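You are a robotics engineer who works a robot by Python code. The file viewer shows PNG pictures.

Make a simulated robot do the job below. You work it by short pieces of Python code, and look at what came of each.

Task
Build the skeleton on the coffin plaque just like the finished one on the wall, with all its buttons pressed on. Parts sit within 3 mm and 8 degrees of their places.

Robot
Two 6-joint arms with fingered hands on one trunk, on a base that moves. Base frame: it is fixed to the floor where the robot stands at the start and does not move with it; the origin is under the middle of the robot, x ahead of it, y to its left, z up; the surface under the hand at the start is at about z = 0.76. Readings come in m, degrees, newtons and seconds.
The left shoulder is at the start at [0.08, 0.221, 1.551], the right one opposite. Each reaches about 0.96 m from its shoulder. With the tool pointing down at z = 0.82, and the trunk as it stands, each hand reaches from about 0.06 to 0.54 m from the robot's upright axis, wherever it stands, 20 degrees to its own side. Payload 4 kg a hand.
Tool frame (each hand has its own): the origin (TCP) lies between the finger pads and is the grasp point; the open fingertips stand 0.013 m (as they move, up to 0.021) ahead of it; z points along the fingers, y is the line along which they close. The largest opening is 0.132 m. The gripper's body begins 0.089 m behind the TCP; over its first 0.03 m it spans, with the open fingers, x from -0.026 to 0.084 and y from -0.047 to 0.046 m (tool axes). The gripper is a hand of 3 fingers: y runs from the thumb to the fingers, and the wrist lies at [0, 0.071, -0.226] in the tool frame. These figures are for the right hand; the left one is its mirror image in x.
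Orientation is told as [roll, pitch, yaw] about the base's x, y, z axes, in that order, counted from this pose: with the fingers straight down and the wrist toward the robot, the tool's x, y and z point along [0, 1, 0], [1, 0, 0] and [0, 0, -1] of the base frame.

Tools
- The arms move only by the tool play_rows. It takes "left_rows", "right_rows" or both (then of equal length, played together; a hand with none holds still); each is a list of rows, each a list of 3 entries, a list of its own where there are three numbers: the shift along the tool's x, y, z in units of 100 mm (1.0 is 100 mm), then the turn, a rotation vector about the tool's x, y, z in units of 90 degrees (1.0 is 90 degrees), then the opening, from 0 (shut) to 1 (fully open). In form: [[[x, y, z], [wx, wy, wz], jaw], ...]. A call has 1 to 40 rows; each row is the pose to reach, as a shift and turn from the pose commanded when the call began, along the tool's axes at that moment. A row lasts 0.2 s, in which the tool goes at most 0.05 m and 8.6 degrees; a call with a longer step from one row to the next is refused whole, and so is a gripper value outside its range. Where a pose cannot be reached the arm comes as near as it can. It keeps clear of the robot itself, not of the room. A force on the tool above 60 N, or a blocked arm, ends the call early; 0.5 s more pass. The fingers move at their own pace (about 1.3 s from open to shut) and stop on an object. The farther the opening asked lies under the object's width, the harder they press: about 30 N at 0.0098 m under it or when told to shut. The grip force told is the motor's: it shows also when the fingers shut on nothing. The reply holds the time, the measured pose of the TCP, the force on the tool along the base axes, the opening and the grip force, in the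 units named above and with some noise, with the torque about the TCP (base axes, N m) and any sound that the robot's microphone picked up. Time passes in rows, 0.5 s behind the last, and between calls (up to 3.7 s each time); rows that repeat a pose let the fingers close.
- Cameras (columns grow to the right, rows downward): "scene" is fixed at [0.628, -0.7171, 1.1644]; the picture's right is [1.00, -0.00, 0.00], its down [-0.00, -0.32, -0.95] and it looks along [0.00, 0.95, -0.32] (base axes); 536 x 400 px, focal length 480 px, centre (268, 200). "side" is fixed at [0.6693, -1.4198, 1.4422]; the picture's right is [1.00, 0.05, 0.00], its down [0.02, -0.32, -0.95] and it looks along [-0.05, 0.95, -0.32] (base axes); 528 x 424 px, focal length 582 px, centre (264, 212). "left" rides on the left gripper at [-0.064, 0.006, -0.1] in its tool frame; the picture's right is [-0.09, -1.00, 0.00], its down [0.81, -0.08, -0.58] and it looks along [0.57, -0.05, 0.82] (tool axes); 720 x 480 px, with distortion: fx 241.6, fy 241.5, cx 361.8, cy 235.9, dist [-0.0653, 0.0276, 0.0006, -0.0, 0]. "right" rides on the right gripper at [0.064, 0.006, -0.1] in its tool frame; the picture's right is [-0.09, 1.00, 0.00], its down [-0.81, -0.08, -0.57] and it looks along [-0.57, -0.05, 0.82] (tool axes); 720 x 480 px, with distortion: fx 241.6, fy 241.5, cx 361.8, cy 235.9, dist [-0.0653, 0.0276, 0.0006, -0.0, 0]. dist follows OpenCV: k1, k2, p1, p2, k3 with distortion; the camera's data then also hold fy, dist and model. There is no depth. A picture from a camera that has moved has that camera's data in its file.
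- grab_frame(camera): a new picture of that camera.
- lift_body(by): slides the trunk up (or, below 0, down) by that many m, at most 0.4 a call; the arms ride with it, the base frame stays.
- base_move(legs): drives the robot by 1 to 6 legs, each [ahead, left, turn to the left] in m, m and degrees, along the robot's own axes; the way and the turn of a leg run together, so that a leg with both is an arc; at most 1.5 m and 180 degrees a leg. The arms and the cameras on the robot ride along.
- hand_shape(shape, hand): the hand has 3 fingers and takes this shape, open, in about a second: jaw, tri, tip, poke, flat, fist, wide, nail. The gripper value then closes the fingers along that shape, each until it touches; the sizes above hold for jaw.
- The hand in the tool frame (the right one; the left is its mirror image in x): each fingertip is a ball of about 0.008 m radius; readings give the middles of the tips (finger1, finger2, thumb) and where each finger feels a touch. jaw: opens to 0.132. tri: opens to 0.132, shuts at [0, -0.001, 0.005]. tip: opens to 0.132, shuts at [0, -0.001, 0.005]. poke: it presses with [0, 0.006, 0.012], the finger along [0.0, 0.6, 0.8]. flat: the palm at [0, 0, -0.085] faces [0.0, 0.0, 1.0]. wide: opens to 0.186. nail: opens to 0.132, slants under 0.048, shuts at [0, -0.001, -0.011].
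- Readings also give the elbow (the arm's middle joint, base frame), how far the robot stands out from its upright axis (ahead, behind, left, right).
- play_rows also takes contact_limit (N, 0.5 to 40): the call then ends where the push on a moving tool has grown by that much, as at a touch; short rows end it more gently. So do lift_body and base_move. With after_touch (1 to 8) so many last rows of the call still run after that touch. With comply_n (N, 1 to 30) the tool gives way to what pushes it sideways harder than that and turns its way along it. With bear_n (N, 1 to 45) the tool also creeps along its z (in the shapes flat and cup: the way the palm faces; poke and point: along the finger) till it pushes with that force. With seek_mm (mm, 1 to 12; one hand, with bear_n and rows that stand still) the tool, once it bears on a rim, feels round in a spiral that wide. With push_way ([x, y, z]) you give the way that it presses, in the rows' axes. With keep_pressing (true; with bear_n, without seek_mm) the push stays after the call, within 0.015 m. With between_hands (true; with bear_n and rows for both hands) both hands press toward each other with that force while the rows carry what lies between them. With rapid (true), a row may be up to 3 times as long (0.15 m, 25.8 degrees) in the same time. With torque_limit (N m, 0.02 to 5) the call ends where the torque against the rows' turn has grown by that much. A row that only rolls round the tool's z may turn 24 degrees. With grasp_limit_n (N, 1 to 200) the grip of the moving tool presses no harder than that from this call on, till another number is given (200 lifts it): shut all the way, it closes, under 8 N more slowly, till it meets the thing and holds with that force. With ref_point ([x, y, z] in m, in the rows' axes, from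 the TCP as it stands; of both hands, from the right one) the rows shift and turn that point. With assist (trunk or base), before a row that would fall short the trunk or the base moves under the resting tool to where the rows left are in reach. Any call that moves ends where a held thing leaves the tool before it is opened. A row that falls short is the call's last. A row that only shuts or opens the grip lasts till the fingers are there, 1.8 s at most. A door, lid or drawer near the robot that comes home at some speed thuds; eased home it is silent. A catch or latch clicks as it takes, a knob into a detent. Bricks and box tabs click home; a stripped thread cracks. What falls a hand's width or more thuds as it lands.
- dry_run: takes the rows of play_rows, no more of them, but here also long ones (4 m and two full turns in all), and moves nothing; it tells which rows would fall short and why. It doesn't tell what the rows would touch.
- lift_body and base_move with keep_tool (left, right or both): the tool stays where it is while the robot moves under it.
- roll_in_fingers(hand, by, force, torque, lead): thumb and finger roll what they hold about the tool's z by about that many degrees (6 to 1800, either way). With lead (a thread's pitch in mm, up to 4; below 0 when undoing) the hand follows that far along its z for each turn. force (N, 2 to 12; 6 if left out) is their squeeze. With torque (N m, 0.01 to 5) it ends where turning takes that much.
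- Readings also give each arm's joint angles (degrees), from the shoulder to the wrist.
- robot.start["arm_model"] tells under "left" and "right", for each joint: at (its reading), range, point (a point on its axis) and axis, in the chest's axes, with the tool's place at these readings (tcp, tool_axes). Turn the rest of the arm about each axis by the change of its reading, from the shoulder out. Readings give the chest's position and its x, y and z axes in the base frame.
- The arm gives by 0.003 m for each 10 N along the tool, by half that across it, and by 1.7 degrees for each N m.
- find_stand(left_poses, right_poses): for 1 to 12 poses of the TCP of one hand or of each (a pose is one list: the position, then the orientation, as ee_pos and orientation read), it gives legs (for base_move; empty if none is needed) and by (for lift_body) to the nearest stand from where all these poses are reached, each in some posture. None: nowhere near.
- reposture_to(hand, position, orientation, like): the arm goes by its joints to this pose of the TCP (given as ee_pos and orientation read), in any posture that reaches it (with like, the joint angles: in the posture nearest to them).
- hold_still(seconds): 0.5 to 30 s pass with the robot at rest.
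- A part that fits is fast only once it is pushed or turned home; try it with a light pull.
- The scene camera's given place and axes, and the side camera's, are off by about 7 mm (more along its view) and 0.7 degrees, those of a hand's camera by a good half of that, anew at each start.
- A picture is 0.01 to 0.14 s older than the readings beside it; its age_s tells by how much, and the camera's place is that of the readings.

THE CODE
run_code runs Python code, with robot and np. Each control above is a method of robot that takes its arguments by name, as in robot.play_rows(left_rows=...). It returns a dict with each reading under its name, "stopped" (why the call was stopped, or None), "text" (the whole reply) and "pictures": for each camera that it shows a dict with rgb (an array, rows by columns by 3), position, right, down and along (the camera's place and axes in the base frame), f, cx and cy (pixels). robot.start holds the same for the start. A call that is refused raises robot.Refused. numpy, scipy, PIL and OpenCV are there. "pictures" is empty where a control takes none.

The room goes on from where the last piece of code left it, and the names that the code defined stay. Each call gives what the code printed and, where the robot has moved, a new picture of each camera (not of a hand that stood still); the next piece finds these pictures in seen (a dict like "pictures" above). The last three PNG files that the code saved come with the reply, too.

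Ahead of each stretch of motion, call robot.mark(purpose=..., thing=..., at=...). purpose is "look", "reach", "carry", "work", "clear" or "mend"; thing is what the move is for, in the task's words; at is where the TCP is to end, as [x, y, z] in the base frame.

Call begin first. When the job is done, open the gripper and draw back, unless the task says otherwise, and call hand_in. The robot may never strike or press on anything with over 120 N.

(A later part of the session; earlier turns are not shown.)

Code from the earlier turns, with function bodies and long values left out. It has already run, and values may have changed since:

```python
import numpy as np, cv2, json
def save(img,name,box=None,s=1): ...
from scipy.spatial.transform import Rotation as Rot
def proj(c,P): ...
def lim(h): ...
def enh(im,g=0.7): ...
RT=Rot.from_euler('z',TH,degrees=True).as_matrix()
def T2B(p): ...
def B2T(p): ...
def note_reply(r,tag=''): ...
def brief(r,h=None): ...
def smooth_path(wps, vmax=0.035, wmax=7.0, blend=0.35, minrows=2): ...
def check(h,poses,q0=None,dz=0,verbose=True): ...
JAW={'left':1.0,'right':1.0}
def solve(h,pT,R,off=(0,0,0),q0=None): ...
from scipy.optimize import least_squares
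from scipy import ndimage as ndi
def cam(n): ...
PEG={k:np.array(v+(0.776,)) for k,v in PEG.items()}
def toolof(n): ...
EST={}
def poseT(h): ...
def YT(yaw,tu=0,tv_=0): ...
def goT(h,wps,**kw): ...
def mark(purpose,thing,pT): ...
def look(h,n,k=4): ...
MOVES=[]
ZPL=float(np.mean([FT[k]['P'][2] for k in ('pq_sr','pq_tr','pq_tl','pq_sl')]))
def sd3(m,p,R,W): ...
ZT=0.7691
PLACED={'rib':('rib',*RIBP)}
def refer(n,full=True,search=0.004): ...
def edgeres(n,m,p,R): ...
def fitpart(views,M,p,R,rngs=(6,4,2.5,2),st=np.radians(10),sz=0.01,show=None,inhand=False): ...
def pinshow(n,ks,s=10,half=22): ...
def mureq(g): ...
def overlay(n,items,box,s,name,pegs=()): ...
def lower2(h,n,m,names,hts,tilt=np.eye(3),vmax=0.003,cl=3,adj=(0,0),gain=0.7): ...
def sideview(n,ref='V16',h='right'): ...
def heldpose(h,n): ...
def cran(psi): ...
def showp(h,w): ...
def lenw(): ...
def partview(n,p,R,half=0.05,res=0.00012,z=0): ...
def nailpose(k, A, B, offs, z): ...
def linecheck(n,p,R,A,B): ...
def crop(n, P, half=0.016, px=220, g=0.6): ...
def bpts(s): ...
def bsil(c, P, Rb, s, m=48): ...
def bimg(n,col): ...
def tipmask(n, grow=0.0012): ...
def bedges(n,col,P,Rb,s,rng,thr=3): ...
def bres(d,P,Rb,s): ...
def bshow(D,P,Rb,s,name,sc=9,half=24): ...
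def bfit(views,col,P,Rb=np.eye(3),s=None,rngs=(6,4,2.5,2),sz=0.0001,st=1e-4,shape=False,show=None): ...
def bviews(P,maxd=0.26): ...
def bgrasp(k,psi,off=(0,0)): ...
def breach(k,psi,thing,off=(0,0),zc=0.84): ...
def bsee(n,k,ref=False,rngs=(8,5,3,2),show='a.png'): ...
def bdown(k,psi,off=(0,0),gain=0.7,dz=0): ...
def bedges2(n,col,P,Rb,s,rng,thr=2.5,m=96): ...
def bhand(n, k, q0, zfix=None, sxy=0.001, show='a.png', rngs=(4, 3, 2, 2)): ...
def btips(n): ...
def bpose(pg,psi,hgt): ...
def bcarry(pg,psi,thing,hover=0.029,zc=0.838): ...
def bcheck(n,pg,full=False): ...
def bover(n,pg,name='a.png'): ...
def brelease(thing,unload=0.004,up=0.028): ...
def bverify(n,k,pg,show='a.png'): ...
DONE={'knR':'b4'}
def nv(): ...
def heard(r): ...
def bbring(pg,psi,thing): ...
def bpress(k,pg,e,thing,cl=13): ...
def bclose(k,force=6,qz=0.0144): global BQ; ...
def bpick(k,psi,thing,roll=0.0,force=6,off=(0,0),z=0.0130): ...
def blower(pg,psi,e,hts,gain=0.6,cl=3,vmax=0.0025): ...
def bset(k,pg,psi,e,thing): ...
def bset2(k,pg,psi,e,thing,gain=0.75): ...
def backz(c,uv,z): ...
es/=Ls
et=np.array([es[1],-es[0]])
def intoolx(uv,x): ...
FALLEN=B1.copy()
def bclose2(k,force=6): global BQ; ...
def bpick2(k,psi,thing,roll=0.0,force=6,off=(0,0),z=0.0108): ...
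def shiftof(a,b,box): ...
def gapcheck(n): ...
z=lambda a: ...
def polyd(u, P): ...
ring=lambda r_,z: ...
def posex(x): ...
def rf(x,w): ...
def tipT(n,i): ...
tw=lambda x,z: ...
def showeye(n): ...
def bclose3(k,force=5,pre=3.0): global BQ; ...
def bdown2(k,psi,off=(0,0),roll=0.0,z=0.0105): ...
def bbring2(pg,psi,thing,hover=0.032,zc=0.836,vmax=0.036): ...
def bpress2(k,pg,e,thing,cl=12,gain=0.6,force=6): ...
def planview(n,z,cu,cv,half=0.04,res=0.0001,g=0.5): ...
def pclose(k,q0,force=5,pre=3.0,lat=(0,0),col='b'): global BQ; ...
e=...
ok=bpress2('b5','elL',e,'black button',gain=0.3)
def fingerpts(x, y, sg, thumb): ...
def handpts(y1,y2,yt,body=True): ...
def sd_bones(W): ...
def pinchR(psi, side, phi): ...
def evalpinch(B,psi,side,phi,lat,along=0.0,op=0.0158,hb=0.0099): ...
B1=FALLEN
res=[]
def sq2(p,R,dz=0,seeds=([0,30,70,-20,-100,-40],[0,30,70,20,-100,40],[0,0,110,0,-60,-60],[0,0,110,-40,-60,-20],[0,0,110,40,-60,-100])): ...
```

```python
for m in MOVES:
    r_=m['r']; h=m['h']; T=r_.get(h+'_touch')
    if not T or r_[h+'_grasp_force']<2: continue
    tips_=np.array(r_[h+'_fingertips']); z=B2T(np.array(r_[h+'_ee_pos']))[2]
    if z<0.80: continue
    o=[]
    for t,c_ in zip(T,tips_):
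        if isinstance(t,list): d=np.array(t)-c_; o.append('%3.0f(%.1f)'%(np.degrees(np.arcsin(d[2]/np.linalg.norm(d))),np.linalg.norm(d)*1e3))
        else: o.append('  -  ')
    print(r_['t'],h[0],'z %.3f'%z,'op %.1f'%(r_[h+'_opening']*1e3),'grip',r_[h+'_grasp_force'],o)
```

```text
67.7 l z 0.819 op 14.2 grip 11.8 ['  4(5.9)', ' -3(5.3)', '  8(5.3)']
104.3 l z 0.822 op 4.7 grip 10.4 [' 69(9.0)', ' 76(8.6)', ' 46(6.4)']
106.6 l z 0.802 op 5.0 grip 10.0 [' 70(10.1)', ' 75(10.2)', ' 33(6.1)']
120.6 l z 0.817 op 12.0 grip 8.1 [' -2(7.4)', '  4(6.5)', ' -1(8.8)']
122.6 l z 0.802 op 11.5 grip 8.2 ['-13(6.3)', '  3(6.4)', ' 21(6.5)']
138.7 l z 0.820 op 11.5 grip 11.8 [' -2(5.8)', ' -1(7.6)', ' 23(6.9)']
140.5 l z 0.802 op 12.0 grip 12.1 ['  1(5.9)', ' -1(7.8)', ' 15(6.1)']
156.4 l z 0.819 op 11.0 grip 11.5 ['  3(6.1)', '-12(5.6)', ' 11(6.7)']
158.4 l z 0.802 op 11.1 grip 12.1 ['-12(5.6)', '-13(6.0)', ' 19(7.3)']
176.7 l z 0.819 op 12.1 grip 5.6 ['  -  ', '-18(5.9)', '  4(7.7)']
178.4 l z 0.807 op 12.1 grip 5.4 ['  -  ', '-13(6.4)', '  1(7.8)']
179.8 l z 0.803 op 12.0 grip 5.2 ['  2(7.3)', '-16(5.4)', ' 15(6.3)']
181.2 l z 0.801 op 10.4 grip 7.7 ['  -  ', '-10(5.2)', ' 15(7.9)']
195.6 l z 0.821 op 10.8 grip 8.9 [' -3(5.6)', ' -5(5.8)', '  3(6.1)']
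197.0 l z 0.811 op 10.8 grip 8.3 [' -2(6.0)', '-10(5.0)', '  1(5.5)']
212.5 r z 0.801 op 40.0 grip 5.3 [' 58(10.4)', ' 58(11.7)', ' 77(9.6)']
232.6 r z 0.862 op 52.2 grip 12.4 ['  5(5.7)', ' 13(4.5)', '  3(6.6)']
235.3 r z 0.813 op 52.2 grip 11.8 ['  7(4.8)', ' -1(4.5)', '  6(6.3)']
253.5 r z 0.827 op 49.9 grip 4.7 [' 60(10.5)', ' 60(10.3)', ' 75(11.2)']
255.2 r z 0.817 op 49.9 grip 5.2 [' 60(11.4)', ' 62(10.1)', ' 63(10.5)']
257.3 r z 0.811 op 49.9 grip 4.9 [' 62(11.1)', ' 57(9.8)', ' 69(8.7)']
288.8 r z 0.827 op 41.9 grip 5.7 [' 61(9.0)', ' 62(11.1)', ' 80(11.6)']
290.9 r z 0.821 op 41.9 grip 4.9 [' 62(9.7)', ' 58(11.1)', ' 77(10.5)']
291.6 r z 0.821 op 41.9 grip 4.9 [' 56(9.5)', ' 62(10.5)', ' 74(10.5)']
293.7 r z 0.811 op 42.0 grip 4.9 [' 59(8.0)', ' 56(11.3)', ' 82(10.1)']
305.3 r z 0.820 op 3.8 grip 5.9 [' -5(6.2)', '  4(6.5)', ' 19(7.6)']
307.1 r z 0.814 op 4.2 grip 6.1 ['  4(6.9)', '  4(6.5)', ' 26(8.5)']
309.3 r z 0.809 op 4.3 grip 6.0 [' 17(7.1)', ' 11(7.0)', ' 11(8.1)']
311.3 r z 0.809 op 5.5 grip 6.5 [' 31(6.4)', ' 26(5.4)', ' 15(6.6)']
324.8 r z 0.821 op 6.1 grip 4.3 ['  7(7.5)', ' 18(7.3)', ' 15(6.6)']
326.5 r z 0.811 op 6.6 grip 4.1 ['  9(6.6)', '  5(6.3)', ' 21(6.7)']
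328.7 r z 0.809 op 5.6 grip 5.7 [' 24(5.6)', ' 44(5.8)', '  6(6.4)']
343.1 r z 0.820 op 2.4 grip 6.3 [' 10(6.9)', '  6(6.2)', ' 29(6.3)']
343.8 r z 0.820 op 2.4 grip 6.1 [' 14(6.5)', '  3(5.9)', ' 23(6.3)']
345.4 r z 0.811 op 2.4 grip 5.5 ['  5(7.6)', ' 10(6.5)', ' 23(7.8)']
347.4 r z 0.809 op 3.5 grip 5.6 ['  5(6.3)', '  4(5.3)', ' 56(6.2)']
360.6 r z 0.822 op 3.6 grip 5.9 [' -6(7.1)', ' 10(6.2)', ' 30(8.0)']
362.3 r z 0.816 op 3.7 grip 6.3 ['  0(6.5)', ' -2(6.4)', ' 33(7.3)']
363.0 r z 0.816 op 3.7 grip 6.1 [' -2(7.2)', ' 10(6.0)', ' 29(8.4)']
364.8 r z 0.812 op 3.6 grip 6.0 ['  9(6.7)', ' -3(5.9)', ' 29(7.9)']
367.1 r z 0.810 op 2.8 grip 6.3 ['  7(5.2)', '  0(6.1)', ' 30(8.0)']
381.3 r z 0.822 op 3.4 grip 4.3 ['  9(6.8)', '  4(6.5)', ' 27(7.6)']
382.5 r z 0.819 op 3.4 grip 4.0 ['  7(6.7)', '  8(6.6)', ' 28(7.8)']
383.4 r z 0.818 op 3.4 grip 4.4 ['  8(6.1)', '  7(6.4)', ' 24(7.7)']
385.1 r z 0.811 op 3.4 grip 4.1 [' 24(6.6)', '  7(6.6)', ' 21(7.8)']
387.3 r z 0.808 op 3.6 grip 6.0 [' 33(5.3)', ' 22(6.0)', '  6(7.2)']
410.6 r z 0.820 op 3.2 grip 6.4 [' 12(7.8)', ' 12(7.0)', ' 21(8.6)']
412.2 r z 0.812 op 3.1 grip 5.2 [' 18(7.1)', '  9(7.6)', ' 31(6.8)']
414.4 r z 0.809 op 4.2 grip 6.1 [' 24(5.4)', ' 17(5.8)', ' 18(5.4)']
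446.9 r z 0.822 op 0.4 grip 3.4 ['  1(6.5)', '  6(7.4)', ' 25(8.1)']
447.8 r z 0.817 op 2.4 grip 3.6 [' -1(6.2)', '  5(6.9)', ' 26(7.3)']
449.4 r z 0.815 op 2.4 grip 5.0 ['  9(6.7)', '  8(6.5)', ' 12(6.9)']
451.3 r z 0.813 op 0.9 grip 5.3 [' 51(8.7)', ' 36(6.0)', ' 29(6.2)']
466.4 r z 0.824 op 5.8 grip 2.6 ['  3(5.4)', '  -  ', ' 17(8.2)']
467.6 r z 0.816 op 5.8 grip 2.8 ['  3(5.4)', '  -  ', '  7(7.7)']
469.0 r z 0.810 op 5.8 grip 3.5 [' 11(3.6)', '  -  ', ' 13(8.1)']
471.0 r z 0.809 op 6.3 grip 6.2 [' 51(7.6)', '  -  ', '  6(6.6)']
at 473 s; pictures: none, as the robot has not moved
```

```python
def evalp(B,psi,side,bx,by,op,tz=0.0139):
    Rt=YT(psi); p=np.r_[B[:2],ZPL+tz]-Rt@[bx,by,0]; fx=side*0.012
    a=0.0136**2-(fx-bx)**2; b=0.0143**2-bx**2
    if min(a,b)<=0: return None
    yf=by+np.sqrt(a); yt=by-np.sqrt(b); n1=np.array([fx-bx,yf-by]); n2=np.array([-bx,yt-by]); dev=np.degrees(np.arccos(-n1@n2/0.0136/0.0143))/2
    Co,Ro,io=handpts(op,op,-op-0.001,False); Cc,Rc,ic=handpts(*((yf,yf) if side>0 else (yf,yf)),yt,False)
    co=min((sd_bones(p+Co@Rt.T+[0,0,dz])-Ro).min() for dz in (0,0.003,0.006,0.009)); cc=(sd_bones(p+Cc@Rt.T)-Rc).min()
    g=min(np.hypot(fx-bx,op-by)-0.0144,np.hypot(bx,op+0.001+by)-0.0150)
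    return dev,co,cc,g,yf,yt,p,Rt
res=[]
for psi in range(38,58,2):
    for bx in np.arange(0.010,0.0141,0.0005):
        for by in np.arange(-0.006,0.0001,0.001):
            for op in (0.013,0.014,0.015,0.016):
                o=evalp(FALLEN,psi,1,bx,by,op)
                if o and o[3]>0.0012: res.append((o[0],min(o[1],o[2])*1e3,o[3]*1e3,psi,bx*1e3,by*1e3,op*1e3,o[4]*1e3,o[5]*1e3))
res=np.array(res)
for dv in (20,22,24,26,28,31,34):
    s=res[res[:,0]<dv]; i=np.argsort(-np.minimum(s[:,1],s[:,2]))[:2]; print(dv,np.round(s[i],1).tolist())
save(planview('V97',ZPL,0.785,-0.07,0.06,0.00015),'a.png')
```

```text
20 [[18.0, 0.3, 1.4, 48.0, 10.0, -3.0, 15.0, 10.5, -13.2], [18.0, 0.3, 2.2, 48.0, 10.0, -3.0, 16.0, 10.5, -13.2]]
22 [[20.5, 0.8, 3.3, 48.0, 10.5, -2.0, 16.0, 11.5, -11.7], [20.5, 0.8, 1.7, 48.0, 10.5, -2.0, 14.0, 11.5, -11.7]]
24 [[23.0, 1.3, 1.6, 48.0, 11.0, 0.0, 16.0, 13.6, -9.1], [23.0, 1.3, 1.6, 48.0, 11.0, -1.0, 15.0, 12.6, -10.1]]
26 [[25.7, 1.8, 2.6, 48.0, 11.5, -1.0, 16.0, 12.6, -9.5], [25.7, 1.8, 2.6, 48.0, 11.5, -2.0, 15.0, 11.6, -10.5]]
28 [[25.7, 1.8, 2.6, 48.0, 11.5, -1.0, 16.0, 12.6, -9.5], [25.7, 1.8, 2.6, 48.0, 11.5, -2.0, 15.0, 11.6, -10.5]]
31 [[28.5, 2.3, 2.6, 48.0, 12.0, -1.0, 16.0, 12.6, -8.8], [28.5, 2.3, 3.6, 48.0, 12.0, -2.0, 16.0, 11.6, -9.8]]
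34 [[31.5, 2.7, 3.6, 48.0, 12.5, -2.0, 16.0, 11.6, -8.9], [31.5, 2.7, 3.0, 48.0, 12.5, -3.0, 15.0, 10.6, -9.9]]
at 473 s; pictures: a.png
```

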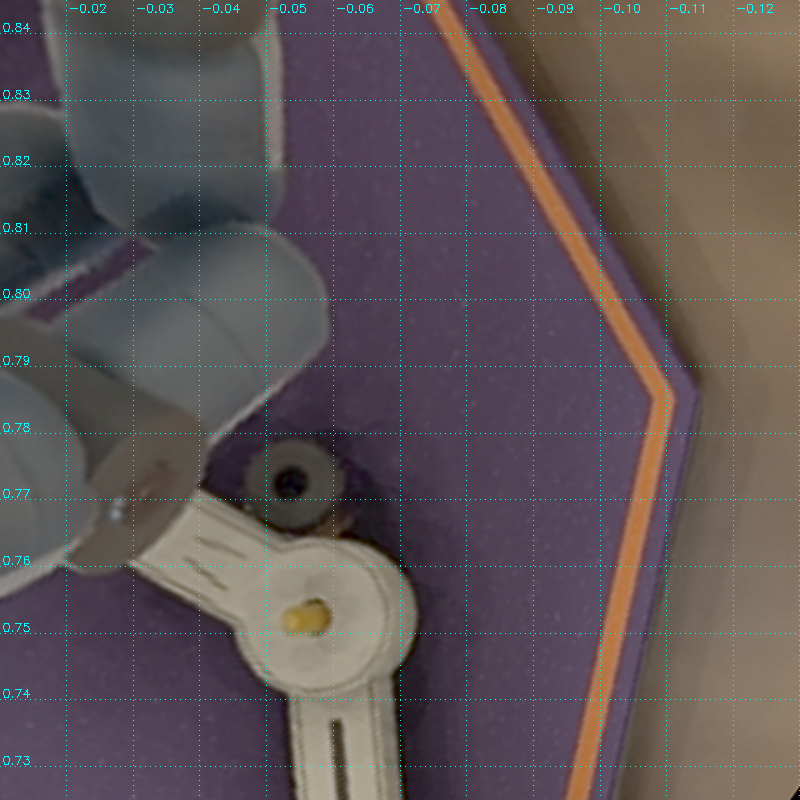

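```python
o=evalp(FALLEN,48,1,0.011,-0.002,0.0155); print(np.round(o[:6],4)); PT,RP=o[6],o[7]
mark('mend','fallen black button',PT)
r=note_reply(robot.lift_body(by=0.035)); EST['right']=poseT('right'); brief(r,'right'); print(r['chest position'])
p0,R0_=EST['right']; JC=0.112
w=[(np.r_[(0.15*p0+0.85*PT)[:2],0.842],YT(62),JC),(np.r_[PT[:2],ZPL+0.0139+0.030],RP,JC)]
q=goT('right',w,vmax=0.035,wmax=7.5,hold=2,dry=True)
```

```text
[23.0341  0.0018  0.0013  0.0031  0.0116 -0.0111]
right T [0.7626 0.1148 0.868 ] rpyT [ -0.1   0.  155.1] F [-0.9, -0.2, 0.5] op 0.0167 grip 0.0 q [ -36   30   70  -35  -80 -119]
t 474.2 stopped: None
[0.1424, 0.0873, 1.3753]
right rows 19 unreached 0 margin -3.0 max joint step 6 end q [ -17   42   42  -22 -118  -35]
right hand would fall short: row 14, 15, 16, 17, 18, 19 (row 14: joint 5 at its end (1 is at the shoulder); short by 0.012 m and 8.0 degrees; the last pose is in reach with the trunk moved by 0.05 m; with assist the robot looks for a place from which the rows are in reach)
at 474 s; pictures: scene, right, left, side
```

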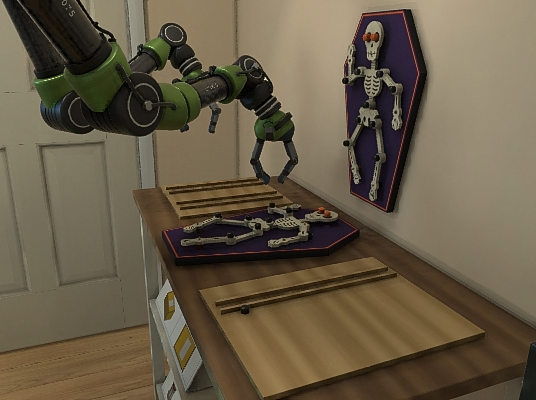

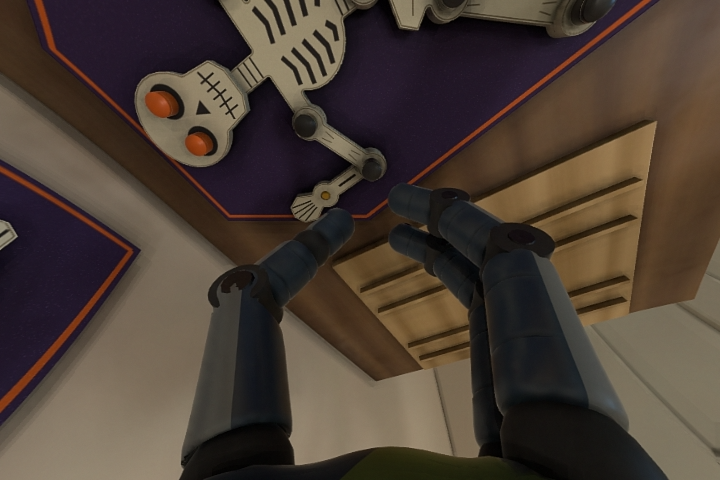

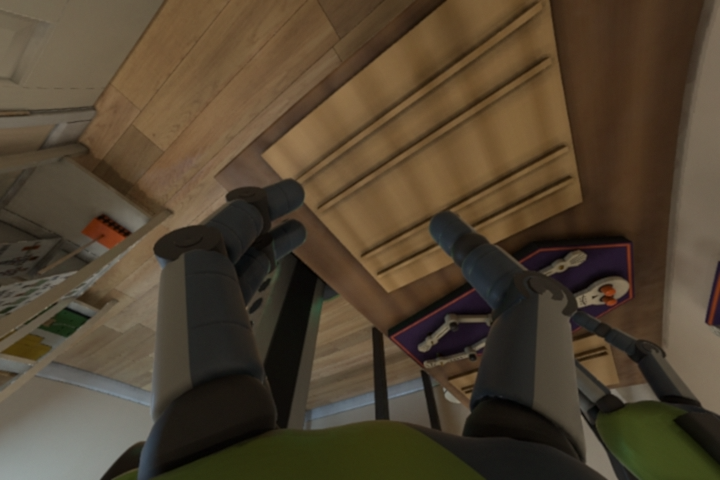

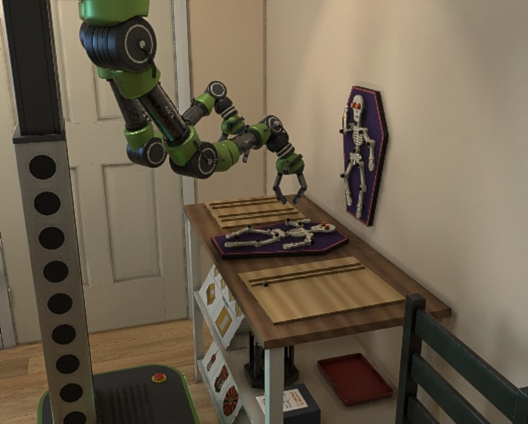

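```python
T3=np.r_[et,0]; A0=PT+0.010*T3+[0,0,0.004]
def leanR(psi,a,dirn=19):
    ax=np.array([-np.sin(np.radians(dirn)),np.cos(np.radians(dirn)),0]); return Rot.from_rotvec(-ax*np.radians(a)).as_matrix()@YT(psi)
for dz,a in ((0,0),(0.012,0),(0.025,0),(0.025,4),(0.04,4),(0.04,8)): print(dz,a,np.round(leanR(48,a)[:,2],2),sq2(A0+[0,0,dz],leanR(48,a)))
print(sq2(PT,RP),sq2(PT+0.022*np.array([np.cos(-0.87),np.sin(-0.87),0]),RP))
w=[(A0+[-0.002,0.03,0.046],leanR(70,5),JC),(A0+[0,0,0.026],leanR(50,3.5),JC),(A0,RP,JC)]
q=goT('right',w,vmax=0.03,wmax=7.5,hold=2,dry=True)
```

```text
0 0 [ 0.  0. -1.] [-16, 48, 26, -21, -108, -32] m7
0.012 0 [ 0.  0. -1.] [-16, 46, 32, -21, -112, -34] m3
0.025 0 [ 0.  0. -1.] [-16, 44, 37, -22, -115, -35] m-0
0.025 4 [ 0.07  0.02 -1.  ] [-16, 39, 47, -22, -116, -36] m-1
0.04 4 [ 0.07  0.02 -1.  ] [-16, 39, 50, -23, -119, -37] m-4
0.04 8 [ 0.13  0.05 -0.99] [-16, 35, 57, -22, -118, -37] m-3
[-17, 45, 30, -21, -110, -32] m5 [-15, 51, 19, -21, -104, -32] m11
right rows 19 unreached 0 margin -0.6 max joint step 13 end q [ -16   48   26  -21 -108  -32]
every row is in reach
at 474 s; pictures: scene, side
```

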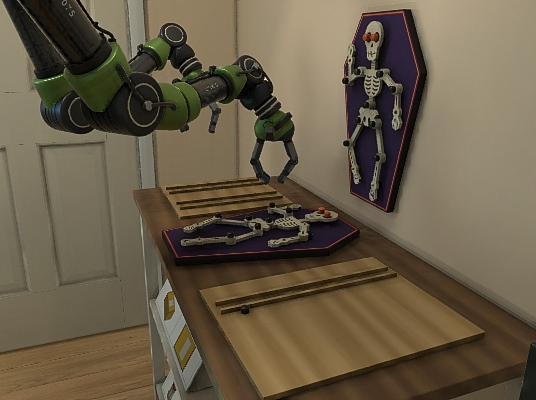

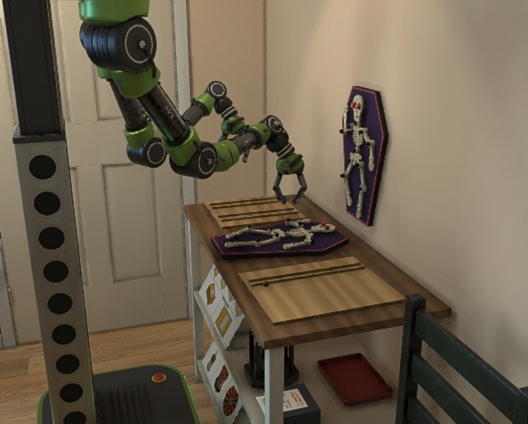

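```python
w=[(A0+[0.016,0.035,0.046],YT(76),JC),(A0+[0.009,0.002,0.026],YT(54),JC),(A0+[0,0,0.001],RP,JC)]
p0,R0_=EST['right']; path=smooth_path([(T2B(p0),RT@R0_,JC)]+[(T2B(a),RT@b,c_) for a,b,c_ in w],0.03,7.0)
q,m,bad,jump=check('right',path)
worst=1
for p_,R_,j_ in path:
    C_,Rr_,i_=handpts(0.0165,0.0165,-0.0175); W_=B2T(p_)+C_@(RT.T@R_).T; worst=min(worst,(sd_bones(W_)-Rr_).min()); um=(W_[:,0]+Rr_).max()
    print(np.round(B2T(p_),3),'clear %.1f'%((sd_bones(W_)-Rr_).min()*1e3),'umax %.3f'%um)
if m>2 and worst>0.006:
    r=goT('right',w,vmax=0.03,wmax=7.0,hold=2); print(heard(r))
    n=nv(); look('right',n,6); refer(n,full=False); EST['right']=toolof(n); tp,tR=EST['right']
    print('button in tool',np.round(tR.T@(FALLEN-tp)*1e3,1),r['right_fingertips'])
    save(planview(n,ZPL+0.0099,0.775,-0.058,0.04,0.0001),'a.png')
```

```text
right rows 18 unreached 0 margin 3.2 max joint step 6 end q [ -16   48   27  -21 -109  -32]
[0.764 0.111 0.867] clear 48.3 umax 0.817
[0.766 0.102 0.866] clear 46.2 umax 0.818
[0.77  0.089 0.864] clear 43.9 umax 0.819
[0.774 0.077 0.861] clear 41.5 umax 0.819
[0.777 0.064 0.859] clear 40.8 umax 0.819
[0.781 0.051 0.857] clear 37.3 umax 0.820
[0.785 0.039 0.855] clear 35.2 umax 0.821
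[0.789 0.026 0.852] clear 36.9 umax 0.822
[0.792 0.014 0.85 ] clear 37.7 umax 0.833
[0.796 0.001 0.848] clear 33.8 umax 0.845
[ 0.8   -0.012  0.846] clear 33.7 umax 0.857
[ 0.803 -0.024  0.843] clear 31.2 umax 0.869
[ 0.805 -0.036  0.84 ] clear 26.6 umax 0.879
[ 0.803 -0.046  0.834] clear 23.1 umax 0.885
[ 0.801 -0.056  0.828] clear 22.1 umax 0.891
[ 0.799 -0.066  0.821] clear 21.7 umax 0.895
[ 0.792 -0.068  0.803] clear 13.5 umax 0.893
[ 0.79  -0.069  0.797] clear 11.6 umax 0.893
right rows 20 unreached 0 margin 3.2 max joint step 6 end q [ -16   48   27  -21 -109  -32]
right T [ 0.7902 -0.0681  0.7978] rpyT [-0.1  0.1 48.1] F [0.3, 0.4, 0.8] op 0.015 grip 0.1 q [ -16   46   30  -21 -110  -33]
t 479.1 stopped: None
[]
  V126 1 pts rms 0.34 worst tr_c 0.3; 3 line pts rms 0.11 e [ 0.04  0.01 -0.  ] [ 0.1 -0.6  0.1]
button in tool [19.3 -4.6 18.9] [[0.0119, 0.0155, 0.0044], [-0.0117, 0.0139, 0.0043], [-0.0001, -0.0157, 0.0036]]
at 479 s; pictures: scene, right, side, a.png
```

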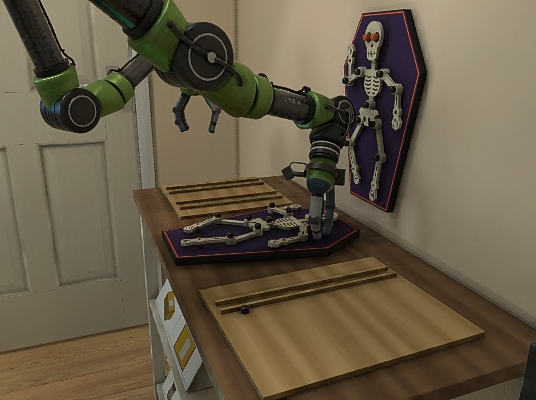

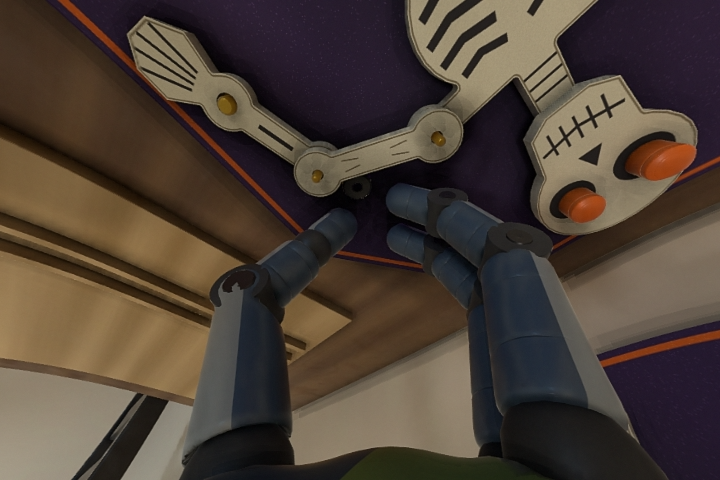

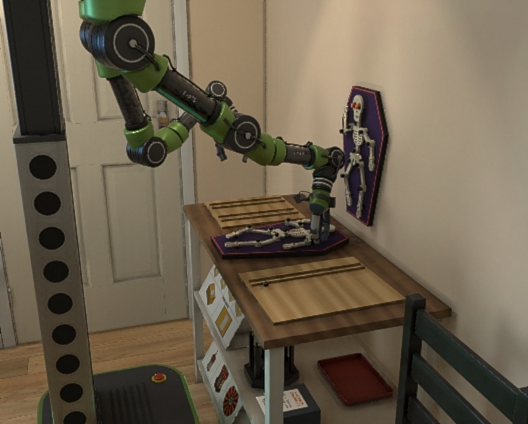

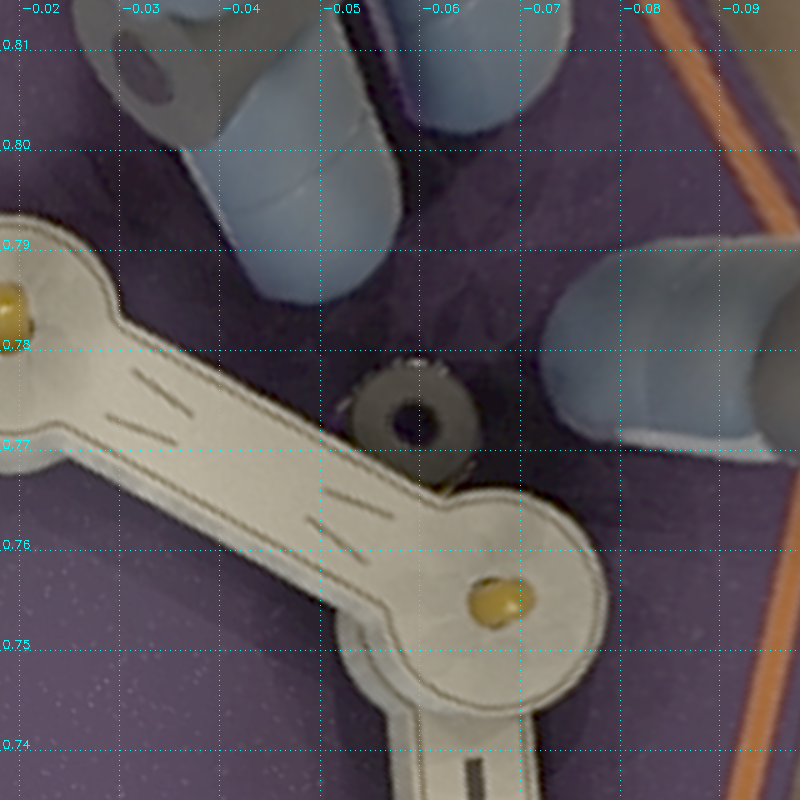

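```python
def ringfit(n,P,h=0.0099,show=None):
    # upside-down button: centre of the dark hole in its face
    c=cam(n); G_=c['rgb'].astype(np.float32).mean(-1); P=np.array(P,float); th_=np.linspace(0,2*np.pi,36,endpoint=False); U=np.c_[np.cos(th_),np.sin(th_),0*th_]
    def sc(x):
        f=lambda r_:ndi.map_coordinates(G_,proj(c,P+[x[0],x[1],h]+r_*U)[:,::-1].T,order=1)
        return np.mean(np.clip(f(0.0033)-f(0.0017),-3,12))+0.5*np.mean(np.clip(f(0.0042)-f(0.0008),-3,12))
    g=np.arange(-0.004,0.0041,0.0004); b=max(((sc((a,b_)),a,b_) for a in g for b_ in g)); g=np.arange(-0.0006,0.00061,0.0001)
    S_=np.array([[sc((b[1]+a,b[2]+b_)) for b_ in g] for a in g]); W_=np.maximum(S_-(S_.max()-0.6),0); x=np.array([b[1]+(W_.sum(1)@g)/W_.sum(),b[2]+(W_.sum(0)@g)/W_.sum()])
    return P+np.r_[x,0],S_.max()
def discfit(n,P,h,r0=0.0105,angs=None):
    c=cam(n); G_=c['rgb'].astype(np.float32).mean(-1); th_=np.radians(angs); U=np.c_[np.cos(th_),np.sin(th_),0*th_]; rr_=np.arange(r0-0.003,r0+0.003,0.00005); E=[]
    for u_ in U:
        v=ndi.map_coordinates(G_,proj(c,np.r_[P[:2],ZPL+h]+rr_[:,None]*u_)[:,::-1].T,order=1); g=ndi.gaussian_filter1d(v,5,order=1); E.append(rr_[g.argmin()]*u_[:2])
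    E=np.array(E); f=least_squares(lambda x:(np.linalg.norm(E-x,axis=1)-r0)*1e3,[0,0],loss='soft_l1',f_scale=0.2); return f.x,np.std(f.fun)
Bv,s_=ringfit(n,FALLEN); print('button',np.round((Bv-FALLEN)*1e3,1),s_,'V97',np.round((ringfit('V97',FALLEN)[0]-FALLEN)*1e3,1))
print('elbow disc',np.round(discfit(n,PEG['elR'],0.0172,angs=np.arange(-150,11,8))[0]*1e3,1),'shoulder disc',np.round(discfit(n,PEG['shR'],0.0172,angs=np.arange(-70,70,8))[0]*1e3,1))
tp,tR=toolof(n); print(np.round(tR.T@(Bv-tp)*1e3,1))
```

```text
button [ 0.9 -1.6  0. ] 17.747822 V97 [0.  0.2 0. ]
elbow disc [ 0.6 -0.4] shoulder disc [-0.   0.1]
[17.6 -5.2 18.9]
at 479 s; pictures: none, as the robot has not moved
```

```python
Bv=FALLEN+[0.0006,-0.0012,0]; tp,tR=toolof('V126'); tg_=np.r_[Bv[:2],ZPL+0.0146]-RP@[0.0110,-0.002,0]; print(np.round((tg_-tp)*1e3,1))
r=goT('right',[(tp+0.45*(tg_-tp)+[0,0,-0.0012],RP,None),(tg_,RP,None)],vmax=0.0022,wmax=1.5,contact_limit=2.2,hold=2); print(heard(r),r.get('right_touch'),r.get('right_mean force'),r['right_fingertips'])
def cornerlook():
    n=nv(); look('right',n,6); refer(n,full=False); EST['right']=toolof(n); tp,tR=EST['right']
    B_,s_=ringfit(n,Bv,h=0.0108); d_=discfit(n,PEG['elR'],0.0172,angs=np.arange(-150,-40,6))[0]
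    print('button in tool',np.round(tR.T@(B_-tp)*1e3,1),'score %.1f'%s_,'elbow disc',np.round(d_*1e3,1),'button s,t',np.round(np.array([es,et])@(B_[:2]-PEG['elR'][:2]-d_)*1e3,1))
    save(cv2.resize(enh(cam(n)['rgb'][135:265,280:460],0.5),None,fx=6,fy=6,interpolation=cv2.INTER_CUBIC),'a.png'); return n,B_
n,B_=cornerlook()
```

```text
[-7.3  2.4 -4.3]
right rows 9 unreached 0 margin 5.3 max joint step 4 end q [ -17   45   30  -21 -110  -32]
right T [ 0.7817 -0.0645  0.7919] rpyT [ 0.1 -0.1 48.1] F [-0.1, -0.3, 0.2] op 0.0151 grip 0.0 q [ -16   44   34  -21 -111  -33]
t 481.2 stopped: None
[] [None, None, [-0.0014, -0.0174, 0.0147]] [0.54, 0.09, 0.94] [[0.0119, 0.0155, 0.0044], [-0.0117, 0.0139, 0.0043], [-0.0001, -0.0157, 0.0036]]
  V127 1 pts rms 0.70 worst tr_c 0.7; 6 line pts rms 0.13 e [-0.05  0.04  0.01] [ 0.4  0.8 -0.2]
button in tool [11.4 -2.3 14.3] score 18.0 elbow disc [ 0.1 -0.4] button s,t [13.8 13.7]
at 481 s; pictures: scene, right, side, a.png
```

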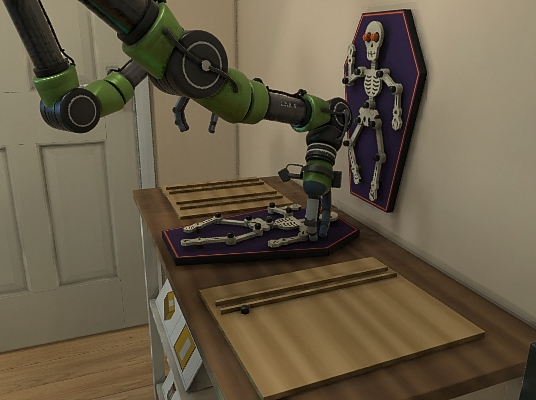

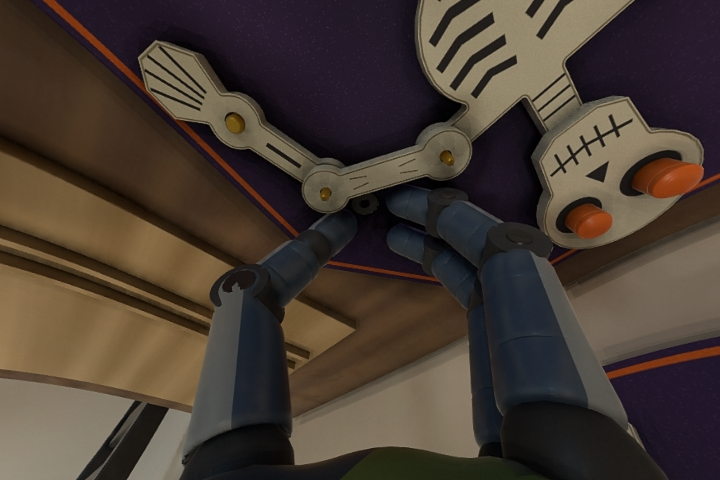

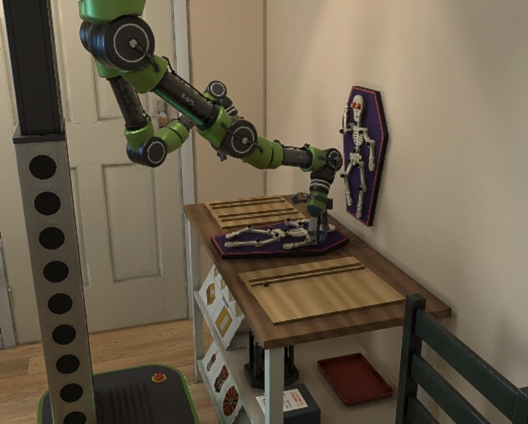

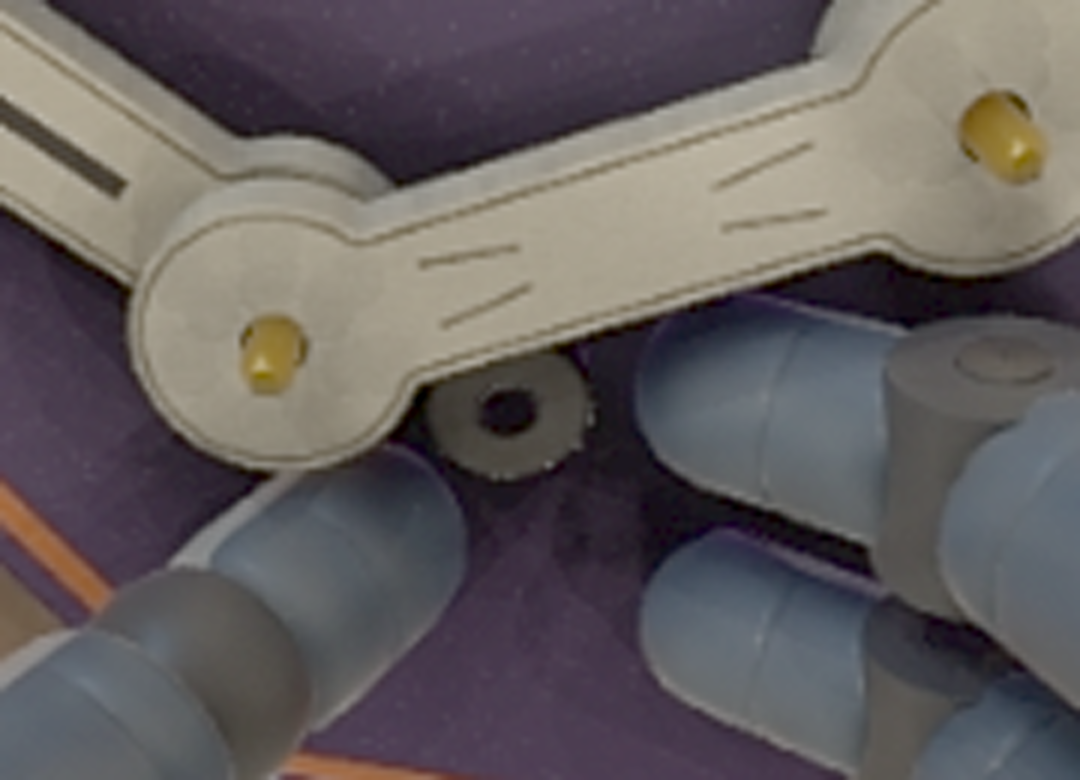

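```python
s=[0.010,0,0.0]
r=note_reply(robot.play_rows(right_rows=[[s,[0,0,0],JC]]+[[s,[0,0,0],0.015]]*5,grasp_limit_n=4)); JAW['right']=0.015; brief(r,'right'); print(heard(r),r.get('right_mean force'),r.get('right_touch'),r['right_fingertips'])
n,B_=cornerlook()
```

```text
right T [ 0.7818 -0.0647  0.7929] rpyT [ 0.1 -0.1 48. ] F [-0.5, -0.2, 0.2] op 0.0039 grip 3.3 q [ -16   43   34  -21 -112  -33]
t 482.9 stopped: None
[] [-0.12, 0.14, 0.73] [[0.0109, 0.0065, 0.0062], None, [0.006, -0.0052, 0.0033]] [[0.0122, 0.0123, 0.006], [-0.0119, 0.0063, 0.0042], [0.0002, -0.0103, 0.0028]]
  V128 1 pts rms 0.31 worst tr_c 0.3; 6 line pts rms 0.18 e [0.01 0.02 0.01] [ 0.3 -0.2  0.1]
button in tool [14.8 -1.7 14. ] score 7.3 elbow disc [-0.2 -0.1] button s,t [14.4 10.2]
at 483 s; pictures: scene, right, side, a.png
```

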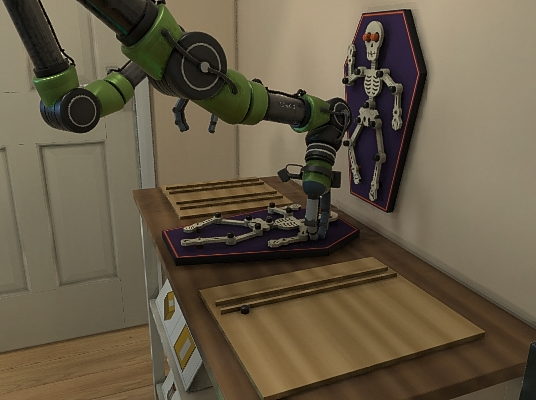

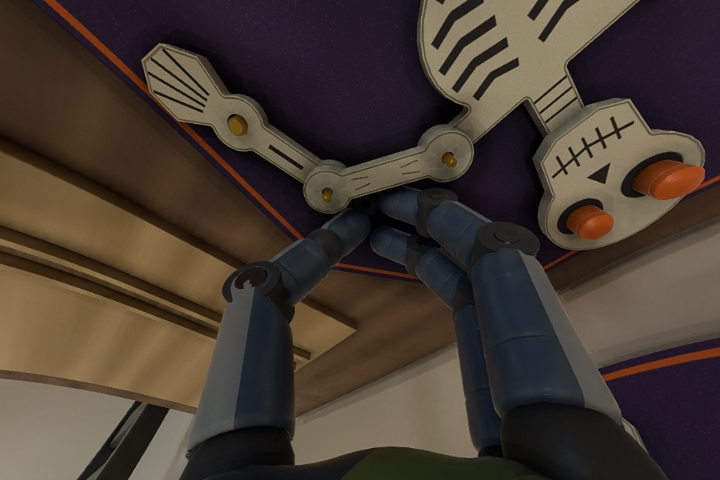

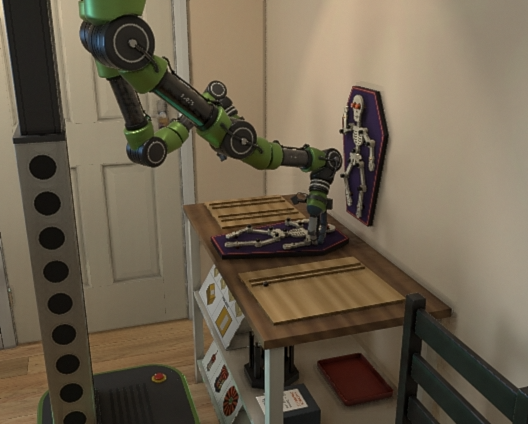

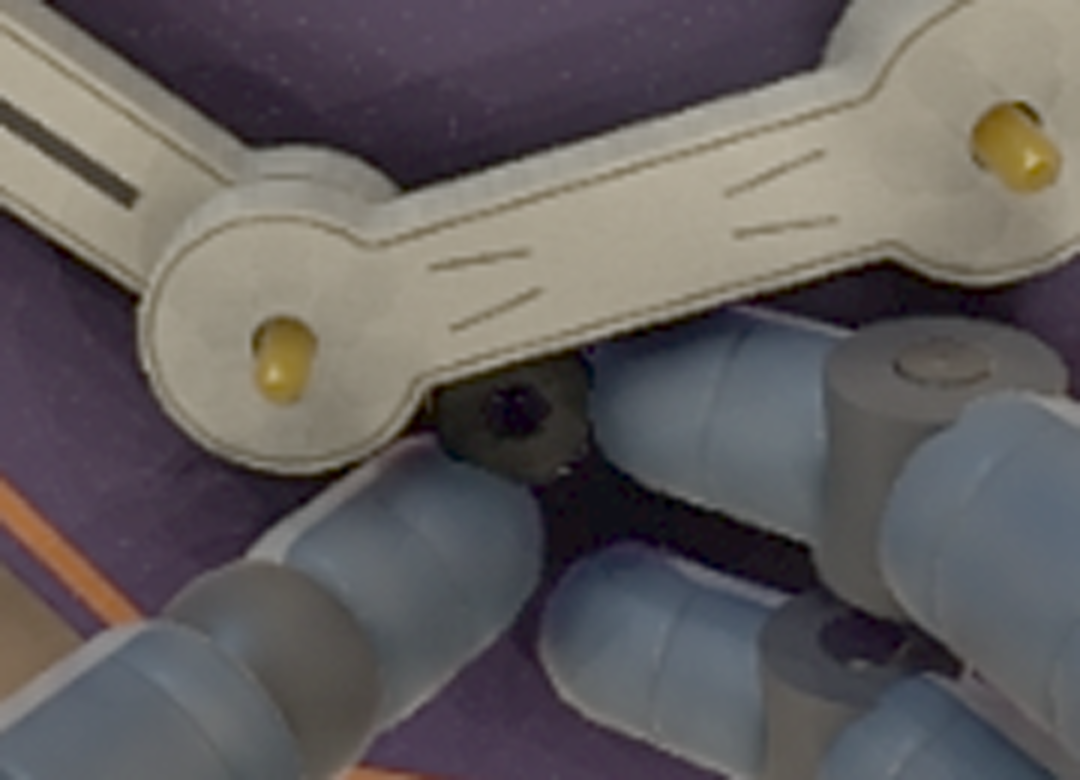

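```python
p0,R0_=EST['right']; dv=np.array([np.cos(np.radians(-45)),np.sin(np.radians(-45)),0])
mark('mend','fallen black button',p0+0.021*dv)
r=goT('right',[(p0+0.005*T3+[0,0,0.0008],R0_,None),(p0+0.021*dv+[0,0,0.0006],R0_,None)],vmax=0.004,contact_limit=4,hold=2); print(heard(r),r.get('right_touch'),r.get('right_mean force'),r['right_fingertips'])
Bv=EST['right'][0]+EST['right'][1]@[0.011,-0.0015,0]; Bv[2]=ZPL
n,B_=cornerlook(); print(B_)
```

```text
right rows 10 unreached 0 margin 5.2 max joint step 3 end q [ -15   50   20  -21 -104  -32]
right T [ 0.7977 -0.0807  0.7933] rpyT [ 0.1 -0.1 48. ] F [0.4, -0.9, 0.3] op 0.0041 grip 3.6 q [ -15   48   24  -21 -106  -33]
t 485.1 stopped: None
[] [[0.012, 0.0044, 0.0054], None, [0.006, -0.0046, 0.0038]] [-0.13, -0.09, -0.7] [[0.0126, 0.0114, 0.006], [-0.0119, 0.0063, 0.0042], [0.0002, -0.0103, 0.0028]]
  V129 1 pts rms 0.38 worst tr_c 0.4; 4 line pts rms 0.09 e [0.02 0.03 0.01] [ 0.6 -0.4  0.1]
button in tool [11.2 -1.9 14.7] score 16.3 elbow disc [-0.6 -0.1] button s,t [ 9. 35.]
[ 0.78742912 -0.07396911  0.77790455]
at 485 s; pictures: scene, right, side, a.png
```

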